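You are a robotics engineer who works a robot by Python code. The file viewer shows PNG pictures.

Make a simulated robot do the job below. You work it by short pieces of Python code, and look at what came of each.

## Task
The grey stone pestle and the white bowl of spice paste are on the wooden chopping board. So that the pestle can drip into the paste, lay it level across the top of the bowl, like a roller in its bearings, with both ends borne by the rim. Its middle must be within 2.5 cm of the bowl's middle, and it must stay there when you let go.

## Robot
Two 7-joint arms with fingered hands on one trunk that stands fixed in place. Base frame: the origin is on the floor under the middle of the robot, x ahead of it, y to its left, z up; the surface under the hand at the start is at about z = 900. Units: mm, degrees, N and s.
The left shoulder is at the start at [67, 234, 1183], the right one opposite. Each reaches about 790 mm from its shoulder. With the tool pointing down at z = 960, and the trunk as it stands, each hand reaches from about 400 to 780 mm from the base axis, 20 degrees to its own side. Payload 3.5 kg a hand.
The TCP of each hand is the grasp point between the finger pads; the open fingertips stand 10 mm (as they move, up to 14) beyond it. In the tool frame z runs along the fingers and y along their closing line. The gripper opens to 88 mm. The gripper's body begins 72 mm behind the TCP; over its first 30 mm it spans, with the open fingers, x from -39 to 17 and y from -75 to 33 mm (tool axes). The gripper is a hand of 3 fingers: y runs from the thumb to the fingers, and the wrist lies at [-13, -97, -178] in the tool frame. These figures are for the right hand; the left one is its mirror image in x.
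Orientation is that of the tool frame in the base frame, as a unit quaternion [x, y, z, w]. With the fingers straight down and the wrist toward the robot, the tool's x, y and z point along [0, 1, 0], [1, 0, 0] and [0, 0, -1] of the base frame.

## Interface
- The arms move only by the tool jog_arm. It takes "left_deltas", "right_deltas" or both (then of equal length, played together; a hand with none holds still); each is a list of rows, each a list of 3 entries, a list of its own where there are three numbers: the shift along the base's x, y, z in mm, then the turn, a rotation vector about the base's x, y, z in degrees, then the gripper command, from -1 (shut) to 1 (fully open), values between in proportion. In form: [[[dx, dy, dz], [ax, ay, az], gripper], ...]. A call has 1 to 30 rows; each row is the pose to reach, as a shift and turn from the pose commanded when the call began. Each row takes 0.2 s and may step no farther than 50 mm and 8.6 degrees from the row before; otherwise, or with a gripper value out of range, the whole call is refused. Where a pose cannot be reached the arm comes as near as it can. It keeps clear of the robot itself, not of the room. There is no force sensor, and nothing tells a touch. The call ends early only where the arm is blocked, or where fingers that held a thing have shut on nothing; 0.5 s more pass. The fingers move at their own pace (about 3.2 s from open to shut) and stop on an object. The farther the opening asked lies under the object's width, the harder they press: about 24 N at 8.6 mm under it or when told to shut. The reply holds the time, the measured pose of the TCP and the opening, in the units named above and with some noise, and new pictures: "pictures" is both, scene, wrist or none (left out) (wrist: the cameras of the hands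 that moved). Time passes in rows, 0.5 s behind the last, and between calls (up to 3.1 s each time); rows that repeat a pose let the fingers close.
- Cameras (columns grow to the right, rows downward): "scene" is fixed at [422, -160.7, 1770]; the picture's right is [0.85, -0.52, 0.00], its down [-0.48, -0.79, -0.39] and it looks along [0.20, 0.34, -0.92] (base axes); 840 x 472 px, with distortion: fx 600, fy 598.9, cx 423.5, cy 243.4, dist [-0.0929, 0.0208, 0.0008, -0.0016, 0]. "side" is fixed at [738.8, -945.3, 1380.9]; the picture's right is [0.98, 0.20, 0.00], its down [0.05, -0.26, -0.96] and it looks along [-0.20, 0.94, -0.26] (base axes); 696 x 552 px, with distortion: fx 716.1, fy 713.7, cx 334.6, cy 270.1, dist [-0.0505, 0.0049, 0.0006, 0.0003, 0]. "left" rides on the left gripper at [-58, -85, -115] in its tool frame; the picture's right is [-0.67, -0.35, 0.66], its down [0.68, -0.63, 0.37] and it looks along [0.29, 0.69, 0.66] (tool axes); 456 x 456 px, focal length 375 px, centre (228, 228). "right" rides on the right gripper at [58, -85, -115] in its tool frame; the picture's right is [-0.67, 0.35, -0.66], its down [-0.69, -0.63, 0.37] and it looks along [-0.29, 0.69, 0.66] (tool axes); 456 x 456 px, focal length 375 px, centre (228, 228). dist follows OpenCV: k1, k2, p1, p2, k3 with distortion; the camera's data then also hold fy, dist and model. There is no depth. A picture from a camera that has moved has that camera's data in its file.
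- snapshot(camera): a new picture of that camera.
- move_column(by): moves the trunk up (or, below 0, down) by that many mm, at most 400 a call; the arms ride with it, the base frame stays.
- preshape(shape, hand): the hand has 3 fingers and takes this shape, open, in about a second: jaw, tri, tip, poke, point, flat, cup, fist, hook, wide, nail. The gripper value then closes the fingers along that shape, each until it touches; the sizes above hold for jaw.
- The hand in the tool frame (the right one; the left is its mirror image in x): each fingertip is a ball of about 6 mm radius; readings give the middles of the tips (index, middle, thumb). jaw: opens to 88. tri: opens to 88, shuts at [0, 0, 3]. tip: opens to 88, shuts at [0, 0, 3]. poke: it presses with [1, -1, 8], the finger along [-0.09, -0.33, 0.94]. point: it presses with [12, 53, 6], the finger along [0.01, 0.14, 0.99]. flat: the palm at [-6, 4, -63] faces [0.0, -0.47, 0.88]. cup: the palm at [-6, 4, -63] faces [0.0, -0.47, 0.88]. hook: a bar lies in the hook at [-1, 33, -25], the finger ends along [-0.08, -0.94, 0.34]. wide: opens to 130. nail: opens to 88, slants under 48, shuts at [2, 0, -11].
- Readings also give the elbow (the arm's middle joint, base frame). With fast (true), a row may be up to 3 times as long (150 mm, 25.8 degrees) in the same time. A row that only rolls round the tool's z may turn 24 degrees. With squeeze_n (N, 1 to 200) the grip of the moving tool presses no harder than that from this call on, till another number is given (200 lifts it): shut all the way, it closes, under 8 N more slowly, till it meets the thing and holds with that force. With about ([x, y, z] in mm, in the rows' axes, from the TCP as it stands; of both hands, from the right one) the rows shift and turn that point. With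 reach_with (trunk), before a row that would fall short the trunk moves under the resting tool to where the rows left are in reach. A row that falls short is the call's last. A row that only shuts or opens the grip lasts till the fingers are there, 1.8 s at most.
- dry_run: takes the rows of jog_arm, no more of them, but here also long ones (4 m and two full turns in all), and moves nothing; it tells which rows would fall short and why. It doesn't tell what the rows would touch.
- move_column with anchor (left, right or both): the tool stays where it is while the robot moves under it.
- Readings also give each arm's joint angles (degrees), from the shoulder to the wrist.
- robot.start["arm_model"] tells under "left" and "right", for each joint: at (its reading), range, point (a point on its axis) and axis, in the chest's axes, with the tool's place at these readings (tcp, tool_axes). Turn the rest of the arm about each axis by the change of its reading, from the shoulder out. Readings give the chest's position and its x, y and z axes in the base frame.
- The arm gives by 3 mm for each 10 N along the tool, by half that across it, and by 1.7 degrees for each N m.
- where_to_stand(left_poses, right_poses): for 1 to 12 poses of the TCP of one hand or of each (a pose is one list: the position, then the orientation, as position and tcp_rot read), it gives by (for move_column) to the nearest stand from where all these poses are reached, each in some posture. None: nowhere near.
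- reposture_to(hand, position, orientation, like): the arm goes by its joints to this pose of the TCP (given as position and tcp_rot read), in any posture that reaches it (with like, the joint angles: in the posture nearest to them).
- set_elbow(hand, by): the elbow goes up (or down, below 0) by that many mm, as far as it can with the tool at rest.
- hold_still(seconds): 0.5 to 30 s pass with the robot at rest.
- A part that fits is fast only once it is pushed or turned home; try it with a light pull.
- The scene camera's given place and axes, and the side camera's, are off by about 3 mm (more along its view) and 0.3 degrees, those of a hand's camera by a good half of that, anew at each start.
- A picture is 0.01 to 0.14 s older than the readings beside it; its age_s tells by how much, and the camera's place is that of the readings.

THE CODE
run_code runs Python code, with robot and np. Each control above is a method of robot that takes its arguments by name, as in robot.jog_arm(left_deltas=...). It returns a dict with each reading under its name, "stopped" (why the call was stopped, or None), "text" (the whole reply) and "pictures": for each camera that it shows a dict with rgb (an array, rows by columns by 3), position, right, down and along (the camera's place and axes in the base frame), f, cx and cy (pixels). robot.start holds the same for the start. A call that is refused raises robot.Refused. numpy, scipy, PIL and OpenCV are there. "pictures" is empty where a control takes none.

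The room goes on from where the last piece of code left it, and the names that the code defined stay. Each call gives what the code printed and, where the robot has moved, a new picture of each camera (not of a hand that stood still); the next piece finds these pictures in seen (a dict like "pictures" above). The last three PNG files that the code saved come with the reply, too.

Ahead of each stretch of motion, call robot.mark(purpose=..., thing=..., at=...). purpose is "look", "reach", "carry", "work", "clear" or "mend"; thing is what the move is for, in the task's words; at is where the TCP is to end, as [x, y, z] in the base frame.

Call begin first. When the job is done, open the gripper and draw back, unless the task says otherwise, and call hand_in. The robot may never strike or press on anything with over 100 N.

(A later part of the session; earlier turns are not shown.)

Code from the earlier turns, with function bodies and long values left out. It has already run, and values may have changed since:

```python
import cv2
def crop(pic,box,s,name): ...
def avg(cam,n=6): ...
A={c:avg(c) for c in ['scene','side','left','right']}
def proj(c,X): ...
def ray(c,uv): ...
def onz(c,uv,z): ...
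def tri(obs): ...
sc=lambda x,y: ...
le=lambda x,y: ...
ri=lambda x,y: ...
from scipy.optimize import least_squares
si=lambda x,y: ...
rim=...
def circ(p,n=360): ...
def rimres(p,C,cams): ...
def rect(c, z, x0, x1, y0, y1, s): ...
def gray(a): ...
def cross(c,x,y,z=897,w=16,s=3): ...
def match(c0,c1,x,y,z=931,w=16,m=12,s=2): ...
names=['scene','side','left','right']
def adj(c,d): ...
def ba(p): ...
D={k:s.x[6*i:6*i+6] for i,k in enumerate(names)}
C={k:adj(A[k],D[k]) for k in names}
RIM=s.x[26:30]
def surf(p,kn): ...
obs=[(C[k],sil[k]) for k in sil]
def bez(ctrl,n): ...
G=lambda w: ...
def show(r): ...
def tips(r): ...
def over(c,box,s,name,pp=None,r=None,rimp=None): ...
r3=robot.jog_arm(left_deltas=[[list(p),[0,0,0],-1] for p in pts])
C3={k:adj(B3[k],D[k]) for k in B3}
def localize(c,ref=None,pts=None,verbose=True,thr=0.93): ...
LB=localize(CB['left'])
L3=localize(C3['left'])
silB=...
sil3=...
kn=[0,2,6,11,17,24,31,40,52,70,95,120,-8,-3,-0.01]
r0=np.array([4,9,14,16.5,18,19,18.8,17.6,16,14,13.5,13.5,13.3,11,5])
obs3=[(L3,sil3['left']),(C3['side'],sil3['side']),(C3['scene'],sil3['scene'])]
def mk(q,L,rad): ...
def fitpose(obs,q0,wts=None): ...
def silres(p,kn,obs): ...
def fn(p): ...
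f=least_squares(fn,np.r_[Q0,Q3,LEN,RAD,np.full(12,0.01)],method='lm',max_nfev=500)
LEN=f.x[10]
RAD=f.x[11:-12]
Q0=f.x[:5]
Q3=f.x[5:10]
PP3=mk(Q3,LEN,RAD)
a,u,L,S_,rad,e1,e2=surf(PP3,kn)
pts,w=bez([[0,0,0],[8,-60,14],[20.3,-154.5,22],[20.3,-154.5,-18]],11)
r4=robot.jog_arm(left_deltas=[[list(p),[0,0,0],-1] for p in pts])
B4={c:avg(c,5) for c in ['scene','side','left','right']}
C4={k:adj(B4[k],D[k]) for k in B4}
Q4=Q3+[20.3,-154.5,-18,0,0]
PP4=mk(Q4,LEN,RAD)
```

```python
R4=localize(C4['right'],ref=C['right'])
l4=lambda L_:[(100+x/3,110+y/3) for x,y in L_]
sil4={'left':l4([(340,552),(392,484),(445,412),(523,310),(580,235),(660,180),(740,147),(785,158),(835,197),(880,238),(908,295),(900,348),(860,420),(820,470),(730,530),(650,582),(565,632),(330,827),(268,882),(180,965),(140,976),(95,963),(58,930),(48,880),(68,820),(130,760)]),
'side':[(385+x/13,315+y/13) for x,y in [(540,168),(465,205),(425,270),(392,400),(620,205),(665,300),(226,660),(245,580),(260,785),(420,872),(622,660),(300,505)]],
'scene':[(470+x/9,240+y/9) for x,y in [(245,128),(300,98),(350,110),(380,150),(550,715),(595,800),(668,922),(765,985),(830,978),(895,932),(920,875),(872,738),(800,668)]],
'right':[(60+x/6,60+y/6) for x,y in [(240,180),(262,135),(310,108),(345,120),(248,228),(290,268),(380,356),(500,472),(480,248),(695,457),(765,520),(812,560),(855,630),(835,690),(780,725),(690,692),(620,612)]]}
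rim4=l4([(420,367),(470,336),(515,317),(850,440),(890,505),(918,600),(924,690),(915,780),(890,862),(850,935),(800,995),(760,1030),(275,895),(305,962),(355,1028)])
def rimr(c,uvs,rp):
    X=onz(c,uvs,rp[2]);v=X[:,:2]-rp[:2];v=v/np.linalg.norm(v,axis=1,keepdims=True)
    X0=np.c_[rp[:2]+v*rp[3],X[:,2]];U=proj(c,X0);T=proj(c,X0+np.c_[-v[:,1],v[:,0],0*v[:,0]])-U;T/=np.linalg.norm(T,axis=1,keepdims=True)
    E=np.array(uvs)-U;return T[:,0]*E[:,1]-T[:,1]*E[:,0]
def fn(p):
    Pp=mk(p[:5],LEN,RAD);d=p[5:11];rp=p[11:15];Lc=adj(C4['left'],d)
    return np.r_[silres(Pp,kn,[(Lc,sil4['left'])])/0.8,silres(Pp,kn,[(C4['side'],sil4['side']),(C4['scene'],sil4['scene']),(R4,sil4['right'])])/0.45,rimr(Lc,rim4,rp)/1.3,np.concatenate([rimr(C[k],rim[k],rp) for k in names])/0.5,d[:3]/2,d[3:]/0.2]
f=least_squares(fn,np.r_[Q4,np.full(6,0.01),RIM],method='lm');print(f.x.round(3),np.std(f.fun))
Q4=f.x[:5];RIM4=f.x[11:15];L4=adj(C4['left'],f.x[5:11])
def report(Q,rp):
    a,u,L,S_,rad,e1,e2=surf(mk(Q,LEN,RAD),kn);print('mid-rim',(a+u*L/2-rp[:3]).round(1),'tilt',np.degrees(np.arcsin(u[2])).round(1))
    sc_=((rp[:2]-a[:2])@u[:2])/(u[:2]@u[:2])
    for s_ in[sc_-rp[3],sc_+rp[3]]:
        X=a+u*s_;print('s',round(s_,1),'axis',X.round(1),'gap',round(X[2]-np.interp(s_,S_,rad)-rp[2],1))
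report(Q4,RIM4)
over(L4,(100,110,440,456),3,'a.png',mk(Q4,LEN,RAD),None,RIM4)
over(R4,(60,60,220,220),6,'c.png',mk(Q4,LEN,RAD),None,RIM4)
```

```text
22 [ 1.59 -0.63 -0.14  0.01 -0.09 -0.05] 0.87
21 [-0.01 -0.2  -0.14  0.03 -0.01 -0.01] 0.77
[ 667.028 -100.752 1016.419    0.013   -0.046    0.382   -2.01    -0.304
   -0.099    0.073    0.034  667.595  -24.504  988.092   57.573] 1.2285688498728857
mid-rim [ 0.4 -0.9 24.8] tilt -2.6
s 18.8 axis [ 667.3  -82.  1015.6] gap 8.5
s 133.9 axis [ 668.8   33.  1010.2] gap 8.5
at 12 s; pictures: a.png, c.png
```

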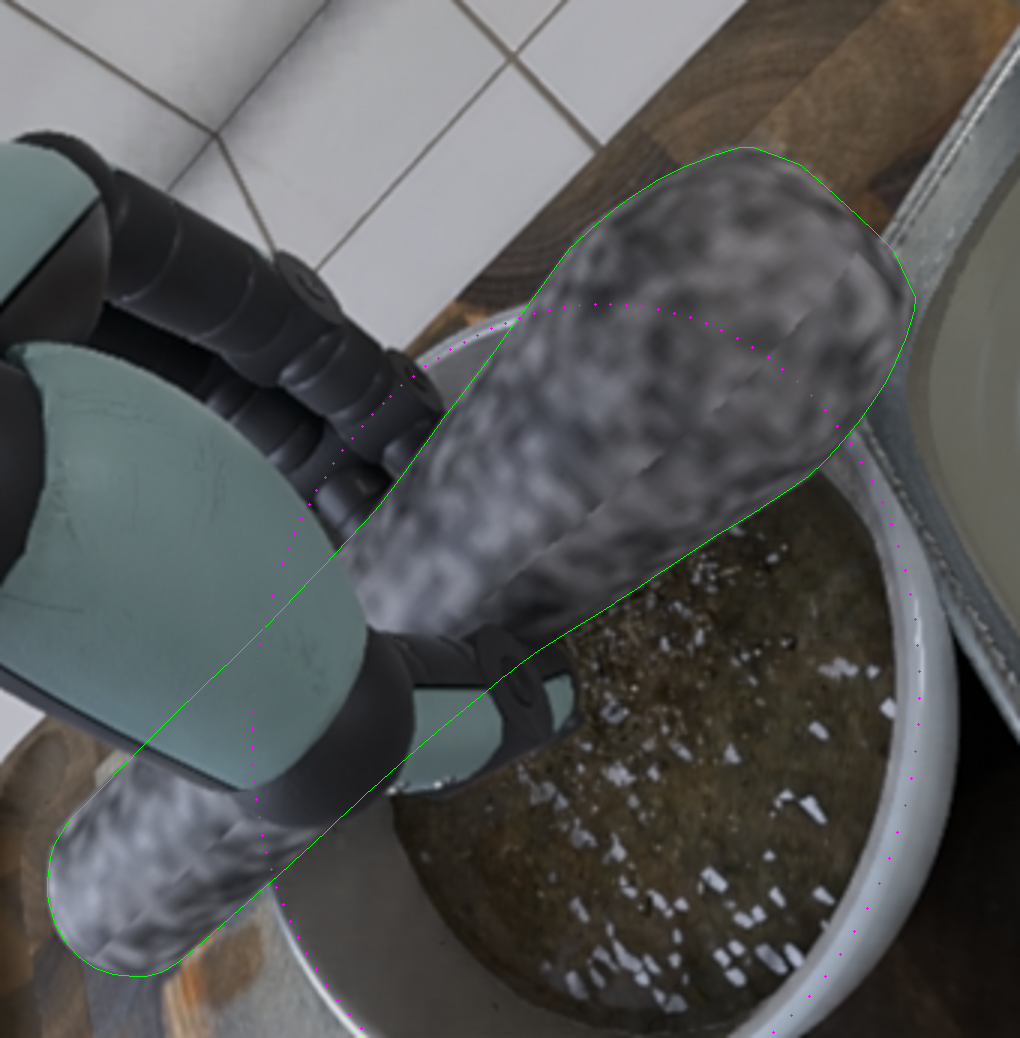

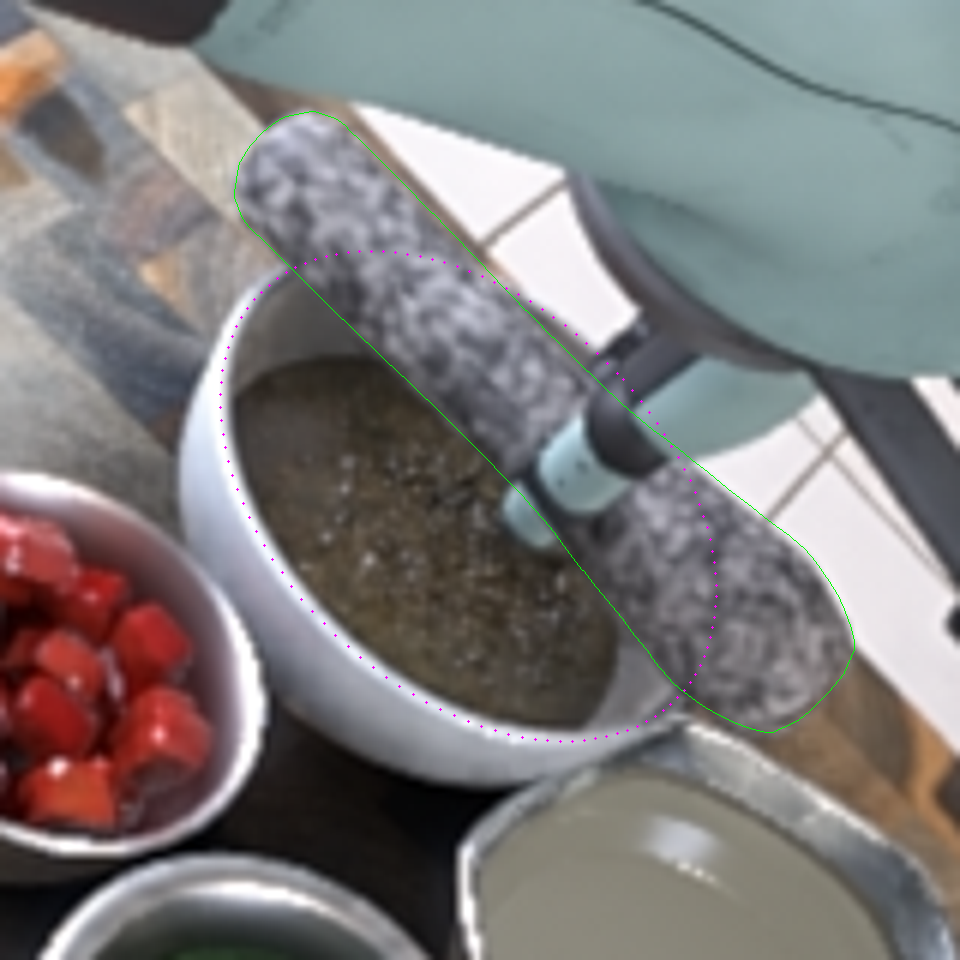

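```python
robot.mark(purpose='carry',thing='grey stone pestle',at=[669,-32,1006])
d=np.array([-0.3,0,-9.3])
r5=robot.jog_arm(left_deltas=[[list(d*k),[0,0,0],-1] for k in [0.3,0.6,0.8,0.92,1.0]]);show(r5)
B5={c:avg(c,5) for c in ['scene','side','left','right']}
C5={k:adj(B5[k],D[k]) for k in B5}
Q5=Q4+[-0.3,0,-8.5,0,0];PP5=mk(Q5,LEN,RAD)
L5=dict(L4);L5['rgb']=B5['left']['rgb'];L5['position']=L4['position']+[-0.3,0,-8.5]
over(L5,(100,110,440,456),3,'a.png',PP5,None,RIM4)
over(C5['side'],(370,305,475,410),10,'b.png',PP5,None,RIM4)
def shift(a,b,box,m=12):
    x0,y0,x1,y1=box;T=gray(a['rgb'])[y0:y1,x0:x1];I=gray(b['rgb'])[y0-m:y1+m,x0-m:x1+m]
    r=cv2.matchTemplate(I,T,cv2.TM_CCOEFF_NORMED);i,j=np.unravel_index(r.argmax(),r.shape)
    if min(i,j)==0 or i==r.shape[0]-1 or j==r.shape[1]-1: return None
    di=(r[i-1,j]-r[i+1,j])/(2*(r[i-1,j]-2*r[i,j]+r[i+1,j]));dj=(r[i,j-1]-r[i,j+1])/(2*(r[i,j-1]-2*r[i,j]+r[i,j+1]))
    return round(float(j+dj-m),2),round(float(i+di-m),2),round(float(r.max()),2)
print('in hand head',shift(B4['left'],B5['left'],(310,190,380,250)),'tail',shift(B4['left'],B5['left'],(128,385,165,415)))
print('side head',shift(B4['side'],B5['side'],(407,357,429,376)),'hand',shift(B4['side'],B5['side'],(392,275,435,300)))
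print('right head',shift(B4['right'],B5['right'],(170,150,192,172)),'tail',shift(B4['right'],B5['right'],(105,85,122,102)),'thumb',shift(B4['right'],B5['right'],(150,125,170,145)),'bowl',shift(B4['right'],B5['right'],(60,140,120,200)))
```

```text
stopped None
t 12.8
left_position [668.5, -33.7, 1008.6]
left_tcp_rot [0.707, 0.707, -0.001, 0.0]
left_gripper_width 18.6
left_fingertips [[-5.0, 14.8, 4.8], [9.0, 15.2, 3.0], [-1.0, -18.8, 3.4]]
left_joint angles [93.2, 13.3, -60.3, 46.8, 73.7, -86.3, 78.5]
left_elbow [362.2, 180.5, 1167.6]
right_position [394.2, -95.3, 1217.8]
chest position [9.1, -1.0, 1168.4]
in hand head (-1.75, -3.89, 0.99) tail (1.06, 2.29, 0.99)
side head (0.15, 3.94, 0.98) hand (-1.31, 4.38, 0.97)
right head (-2.77, 2.34, 0.91) tail (-3.64, 4.24, 0.94) thumb (-3.46, 3.47, 0.93) bowl (-0.01, -0.22, 0.99)
at 13 s; pictures: scene, left, side, a.png, b.png
```

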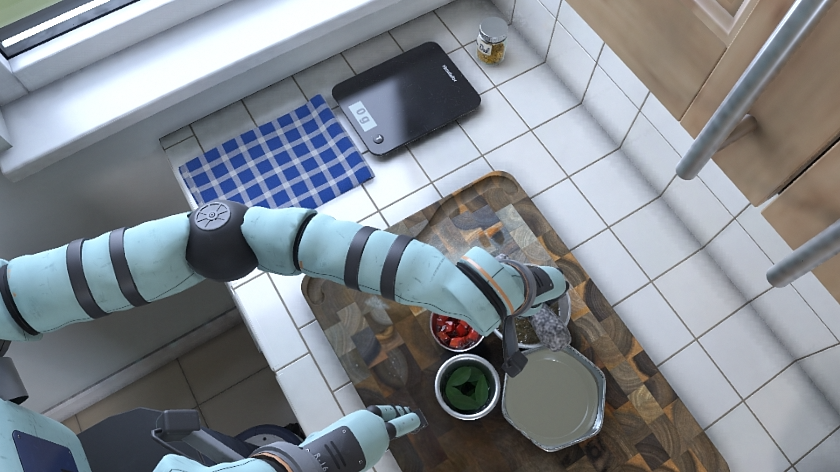

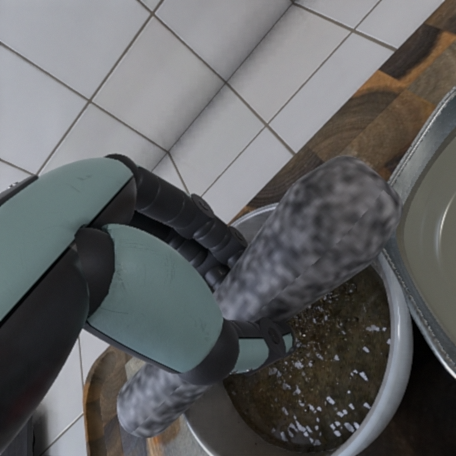

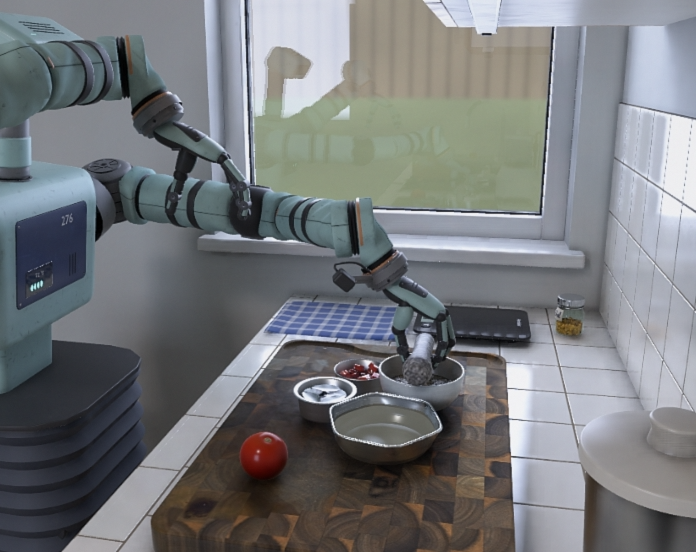

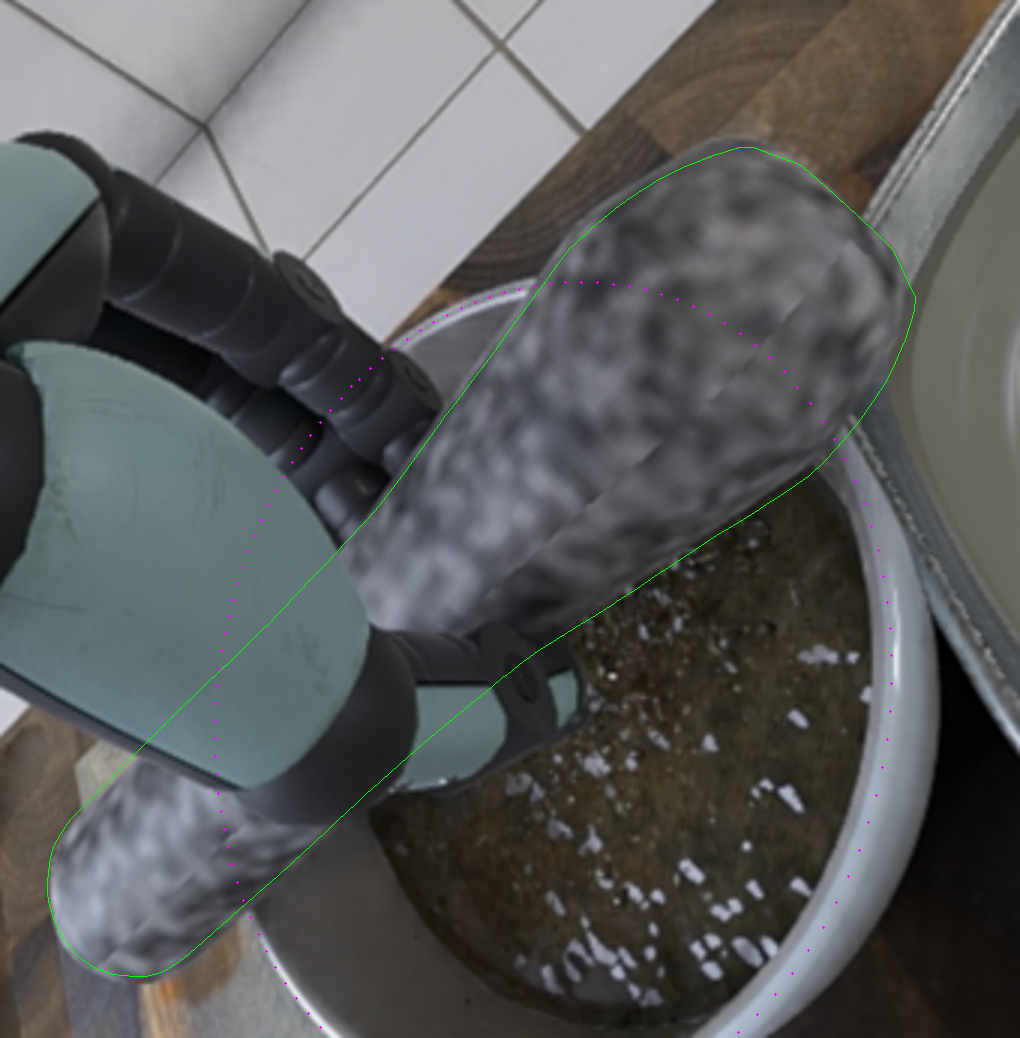

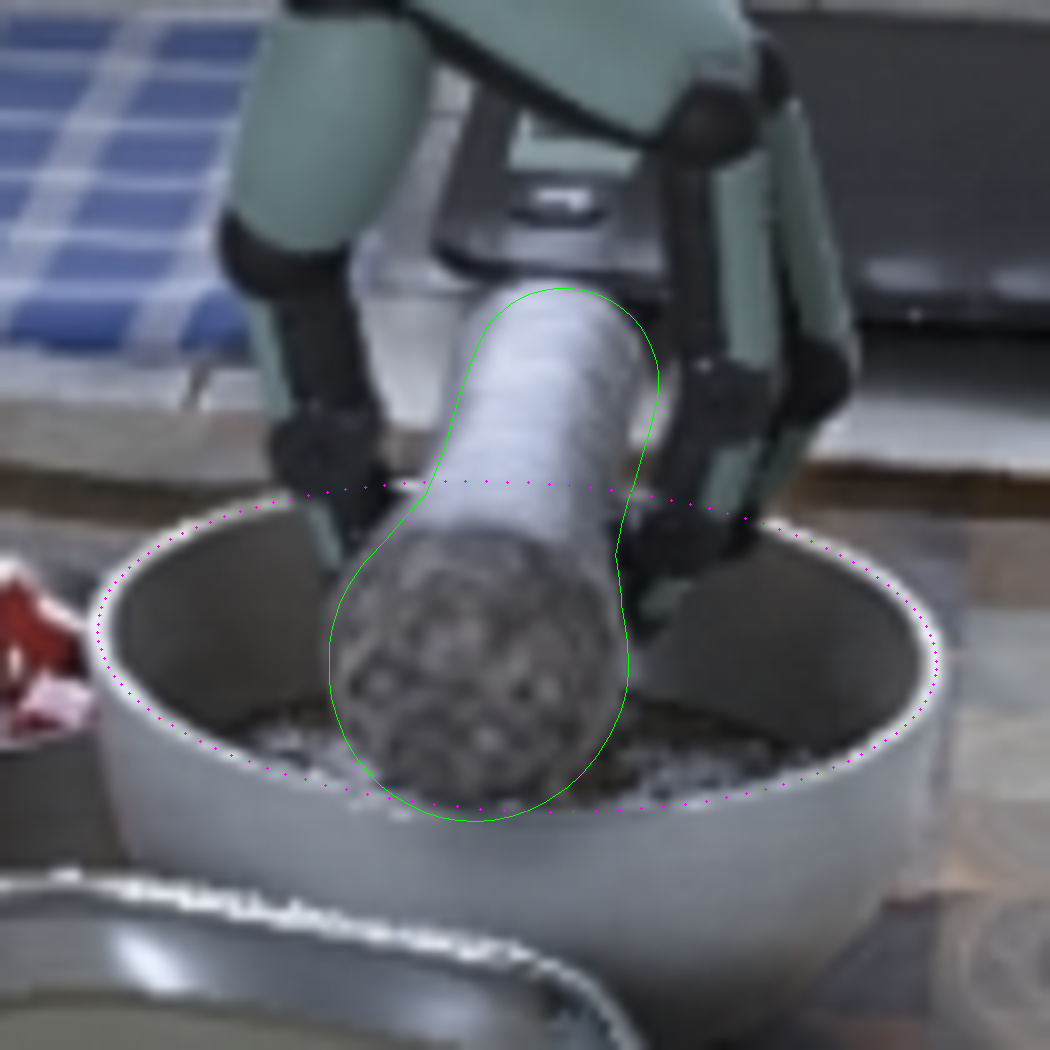

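```python
robot.mark(purpose='clear',thing='grey stone pestle',at=[669,-33,1008])
r6=robot.jog_arm(left_deltas=[[[0,0,0],[0,0,0],G(w)] for w in [13,16.2,19.4,22.6,25.8,29,32.2,35.4,39]]);show(r6)
B6={c:avg(c,5) for c in ['scene','side','left','right']}
C6={k:adj(B6[k],D[k]) for k in B6}
L6=dict(L5);L6['rgb']=B6['left']['rgb']
over(L6,(100,110,440,456),3,'a.png',PP5,None,RIM4)
over(C6['side'],(370,305,475,410),10,'b.png',PP5,None,RIM4)
print('in hand head',shift(B5['left'],B6['left'],(310,190,380,250)),'tail',shift(B5['left'],B6['left'],(128,385,165,415)))
print('side head',shift(B5['side'],B6['side'],(407,361,429,380)),'hand',shift(B5['side'],B6['side'],(392,275,435,300)))
print('right head',shift(B5['right'],B6['right'],(168,152,190,174)),'tail',shift(B5['right'],B6['right'],(102,89,119,106)),'bowl',shift(B5['right'],B6['right'],(60,140,120,200)))
```

```text
stopped None
t 14.9
left_position [668.9, -33.6, 1006.3]
left_tcp_rot [0.707, 0.707, -0.001, 0.0]
left_gripper_width 37.6
left_fingertips [[-5.0, 24.8, 2.0], [8.7, 24.8, 2.4], [-0.2, -26.2, 2.6]]
left_joint angles [93.1, 13.2, -60.4, 46.8, 73.6, -86.1, 78.5]
left_elbow [364.0, 180.7, 1165.0]
right_position [394.5, -95.1, 1217.7]
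chest position [9.5, -0.9, 1168.3]
in hand head (-10.74, -9.77, 0.96) tail (-5.56, -4.91, 0.93)
side head (2.02, 0.28, 0.85) hand (0.43, 1.52, 0.97)
right head (1.7, -1.35, 0.84) tail (1.58, -0.92, 0.94) bowl (0.07, 0.08, 0.99)
at 15 s; pictures: scene, left, side, a.png, b.png
```

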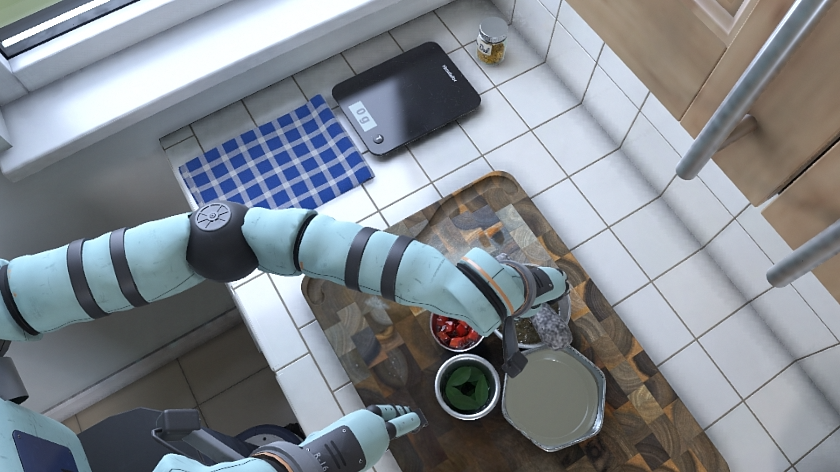

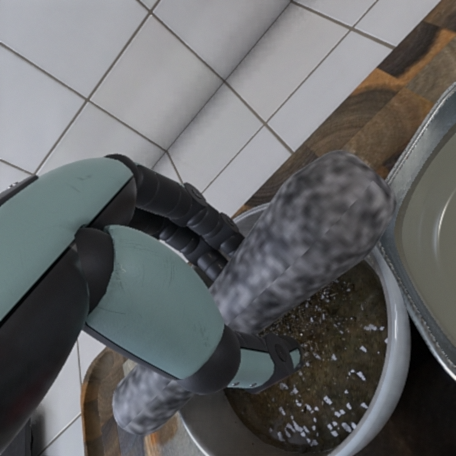

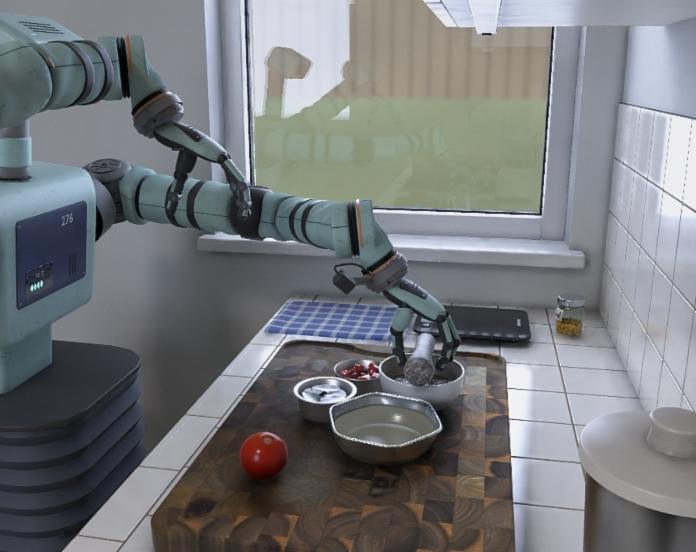

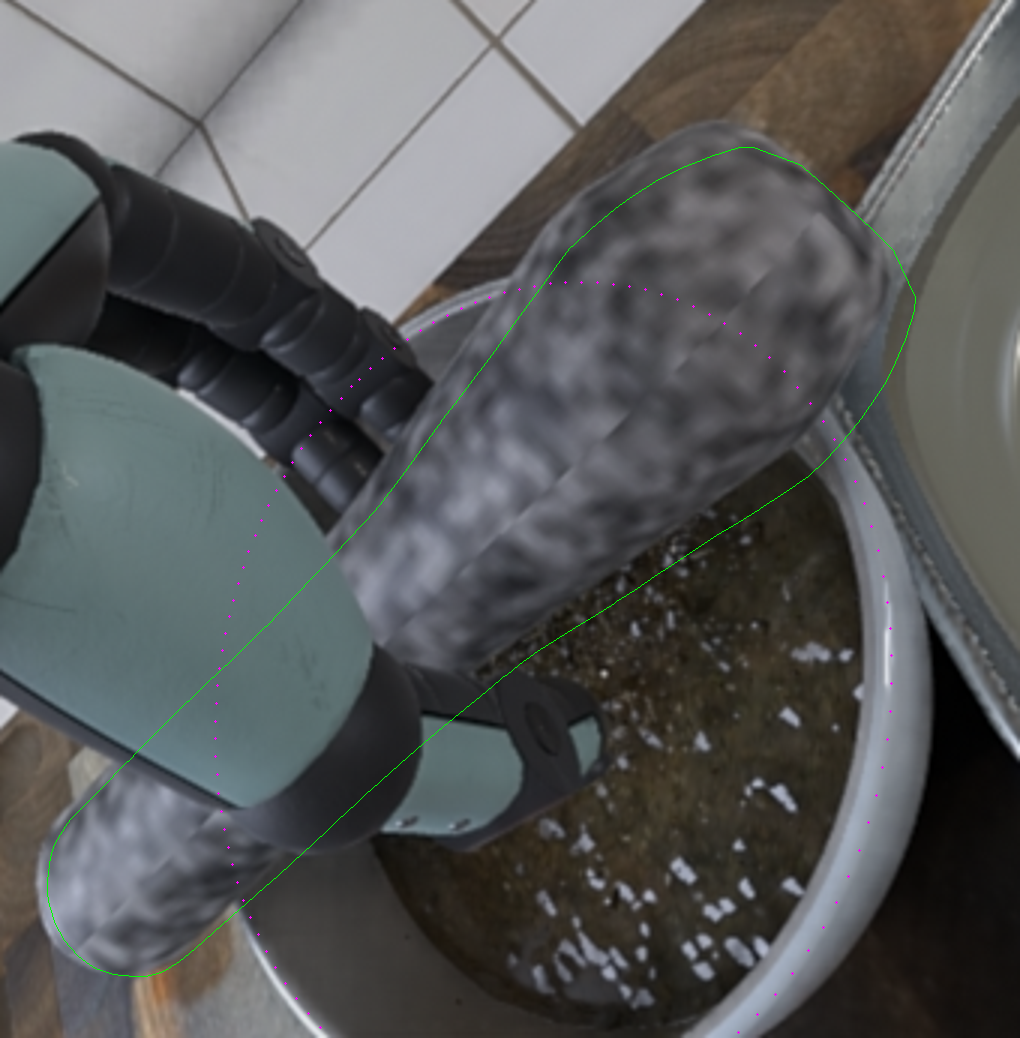

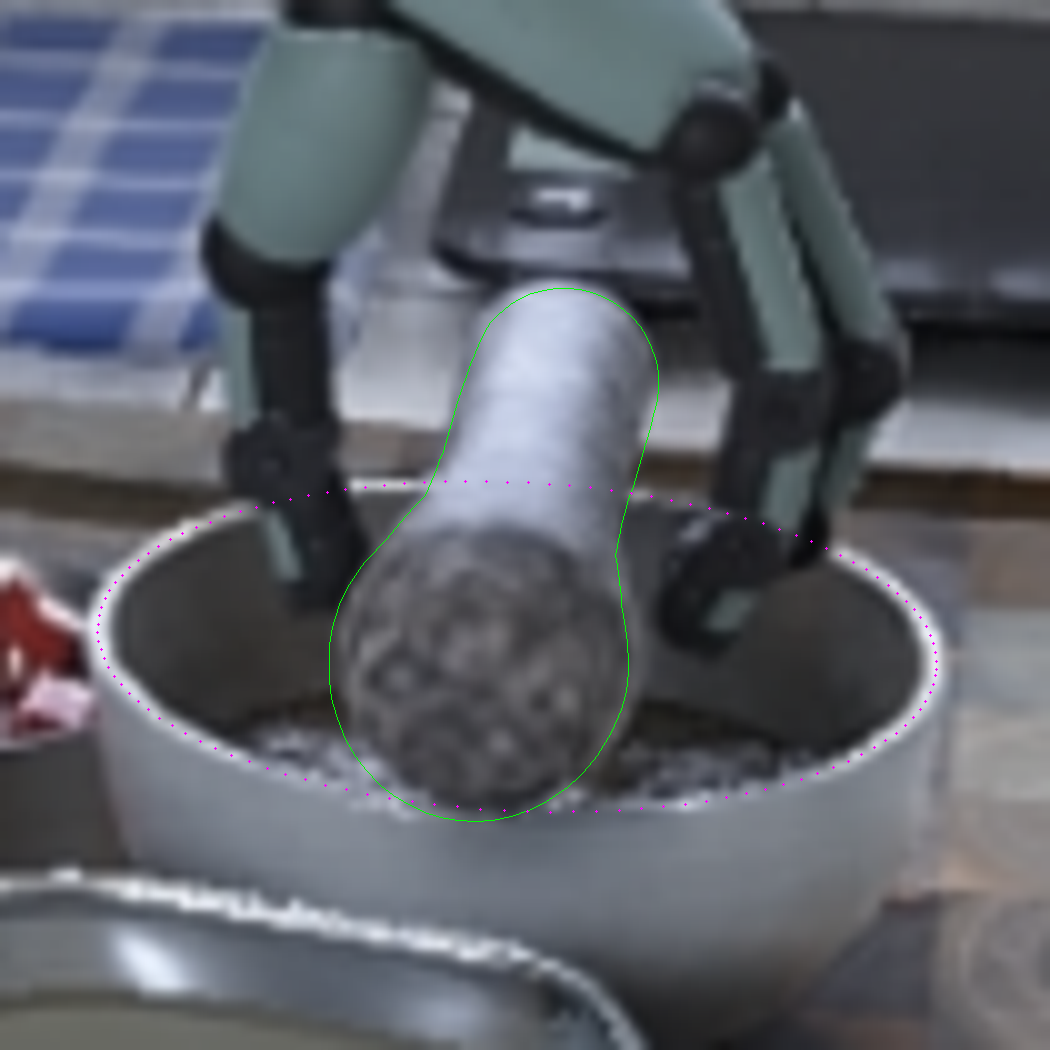

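```python
N=avg('left',3)
print(list(r6['pictures']))
for nm,p in [('seen',seen['left']),('now',N)]+([('r6',r6['pictures']['left'])] if 'left' in r6['pictures'] else []):
    print(nm,shift(B6['left'],p,(300,180,370,240)),shift(B6['left'],p,(125,385,160,415)))
crop(avg('side',6),(385,315,470,395),12,'b.png')
```

```text
[]
seen (-0.0, -0.01, 1.0) (0.02, -0.01, 1.0)
now (0.0, -0.0, 1.0) (0.02, -0.02, 1.0)
at 15 s; pictures: b.png
```

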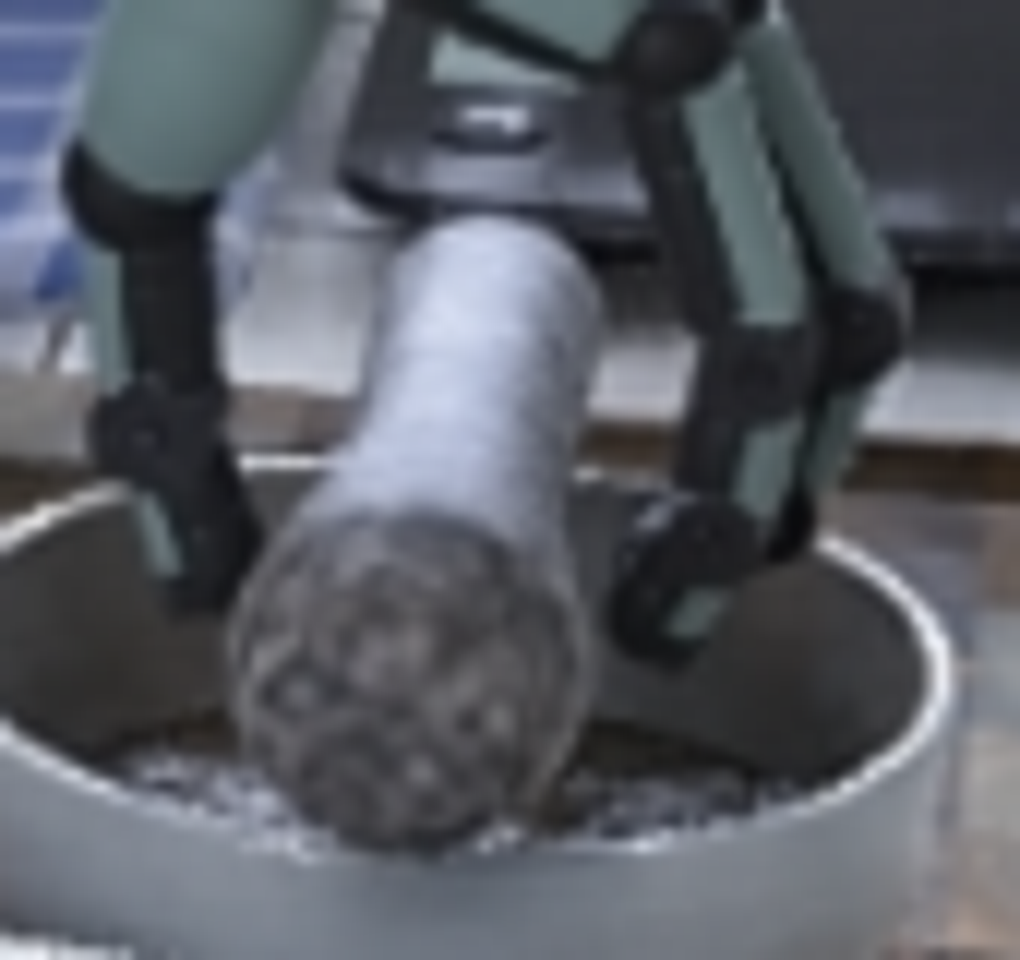

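```python
robot.mark(purpose='clear',thing='grey stone pestle',at=[590,65,1135])
r7=robot.jog_arm(left_deltas=[[[0,0,0],[0,0,0],G(46)],[[0,0,1],[0,0,0],G(53)]])
N7=robot.snapshot(camera='right')['pictures']['right'];S7=robot.snapshot(camera='side')['pictures']['side']
h=shift(B6['right'],N7,(170,151,192,173));b=shift(B6['right'],N7,(60,140,120,200));sh=shift(B6['side'],S7,(409,361,431,380))
print(r7['t'],h,b,sh)
if h and sh and np.hypot(h[0]-b[0],h[1]-b[1])<0.8 and abs(sh[0])<0.8:
    pts,w=bez([[0,0,0],[0,0,75],[0,0,110],[-79,98,128]],10)
    r8=robot.jog_arm(left_deltas=[[list(p),[0,0,0],float(G(53)+(1-G(53))*min(1,(i+1)/7))] for i,p in enumerate(pts)]);show(r8)
```

```text
15.9 (0.04, 0.01, 0.99) (0.01, -0.01, 1.0) (-0.01, -0.01, 1.0)
stopped None
t 19.0
left_position [590.3, 65.0, 1134.3]
left_tcp_rot [0.707, 0.707, -0.001, -0.001]
left_gripper_width 82.1
left_fingertips [[-5.4, 46.8, 2.6], [8.9, 49.6, 2.9], [-0.2, -50.3, 0.9]]
left_joint angles [94.8, 40.2, -54.3, 85.9, 96.8, -112.7, 97.1]
left_elbow [356.5, 314.5, 1218.3]
right_position [394.4, -94.0, 1218.2]
chest position [9.3, -1.0, 1169.4]
at 19 s; pictures: scene, left, side
```

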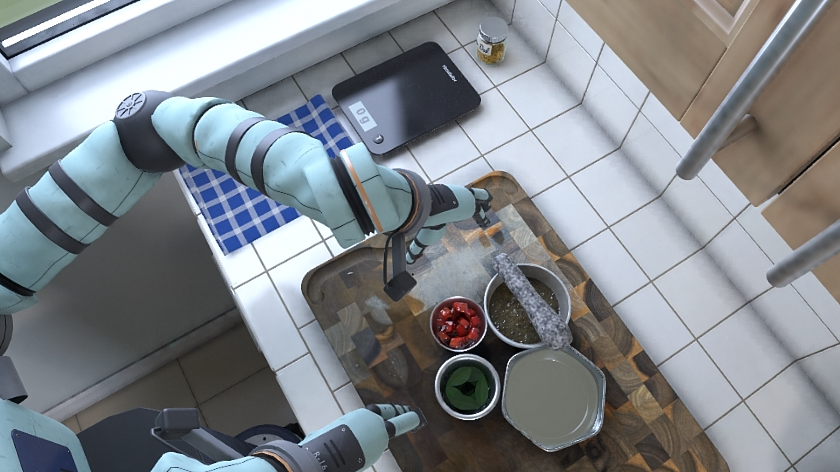

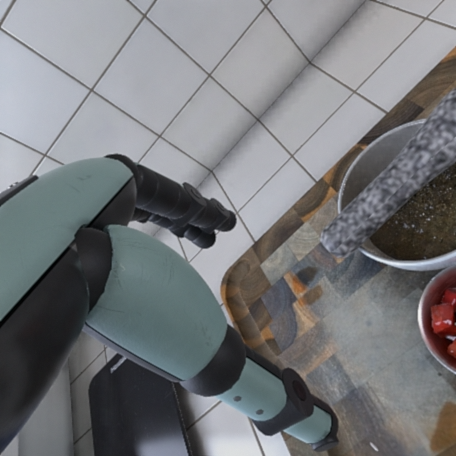

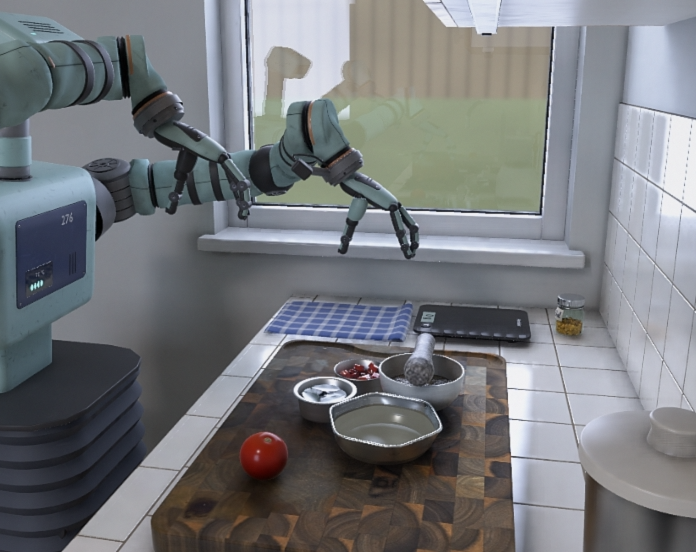

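```python
B8={c:avg(c,5) for c in ['scene','side','right']};C8={k:adj(B8[k],D[k]) for k in B8}
print('pestle since release: side',shift(B6['side'],B8['side'],(409,361,431,380)),'scene',shift(B6['scene'],B8['scene'],(545,322,566,343)))
print('bowl since start',shift(A['scene'],B8['scene'],(484,305,520,345)),shift(A['side'],B8['side'],(445,358,470,400)))
Q8=np.array([669.8,-101,1010.0,-0.005,-0.047]);report(Q8,RIM4)
over(C8['scene'],(470,240,590,360),8,'a.png',mk(Q8,LEN,RAD),None,RIM4)
over(localize(C8['right'],ref=C['right'],verbose=False),(60,60,220,220),6,'b.png',mk(Q8,LEN,RAD),None,RIM4)
over(C8['side'],(370,320,475,410),9,'c.png',mk(Q8,LEN,RAD),None,RIM4)
```

```text
pestle since release: side (0.01, 0.06, 0.92) scene (0.0, 0.01, 0.98)
bowl since start (-0.03, 0.08, 0.98) (0.07, 0.0, 0.94)
mid-rim [ 1.8 -1.1 18.4] tilt -2.7
s 19.0 axis [ 669.7  -82.  1009.1] gap 2.0
s 134.2 axis [ 669.1   33.  1003.7] gap 2.0
at 19 s; pictures: a.png, b.png, c.png
```

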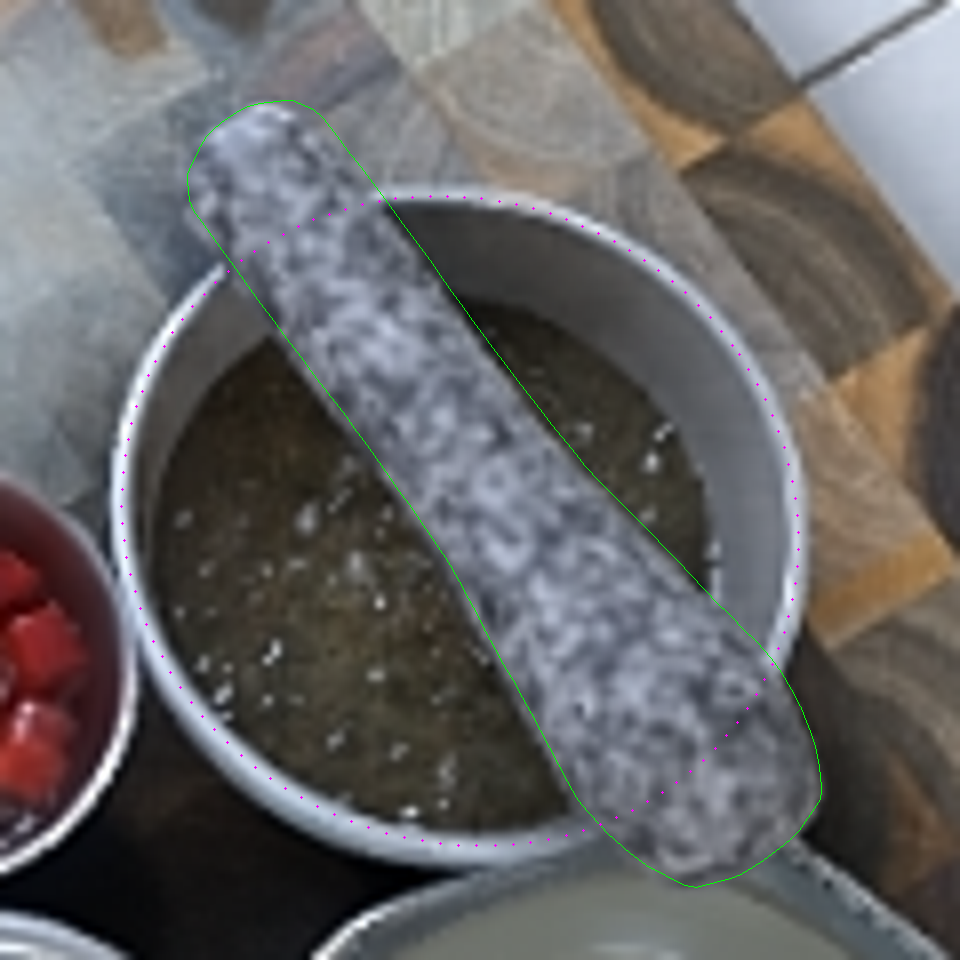

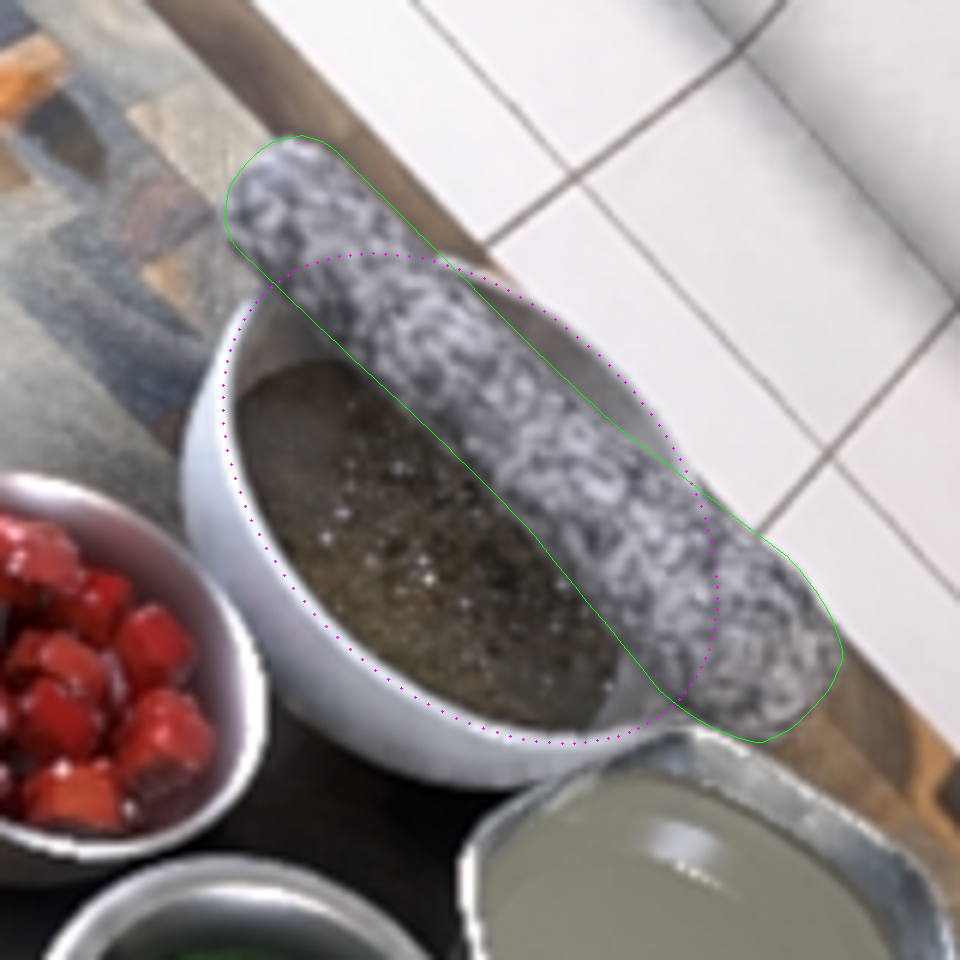

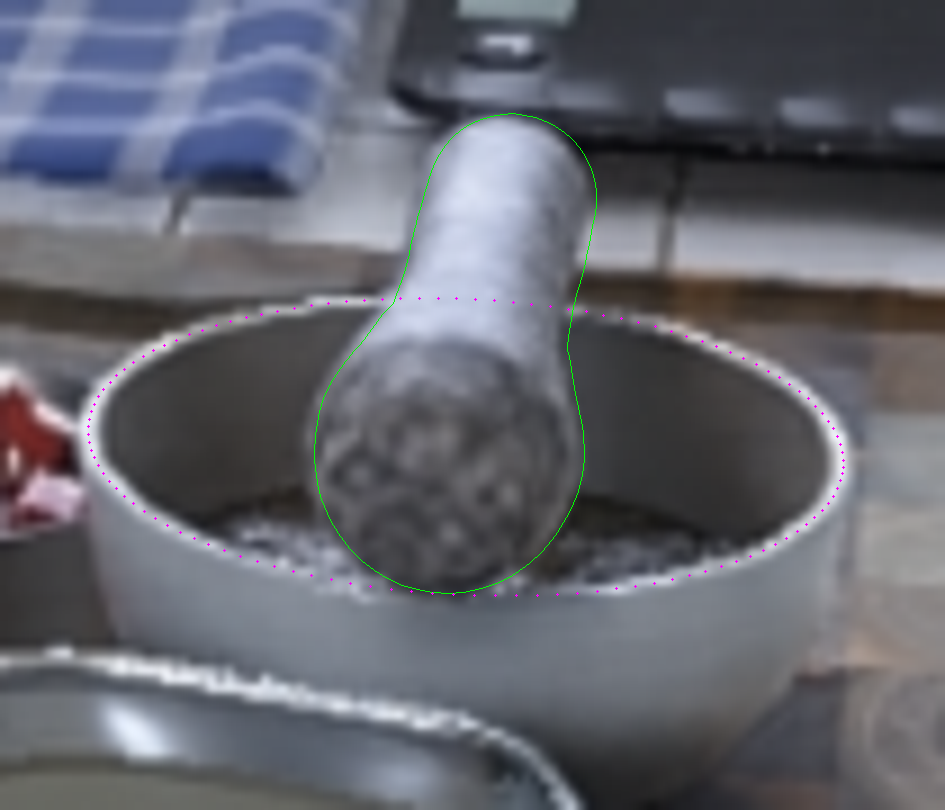

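Request:
hand_in()

```text
Handed in.
```

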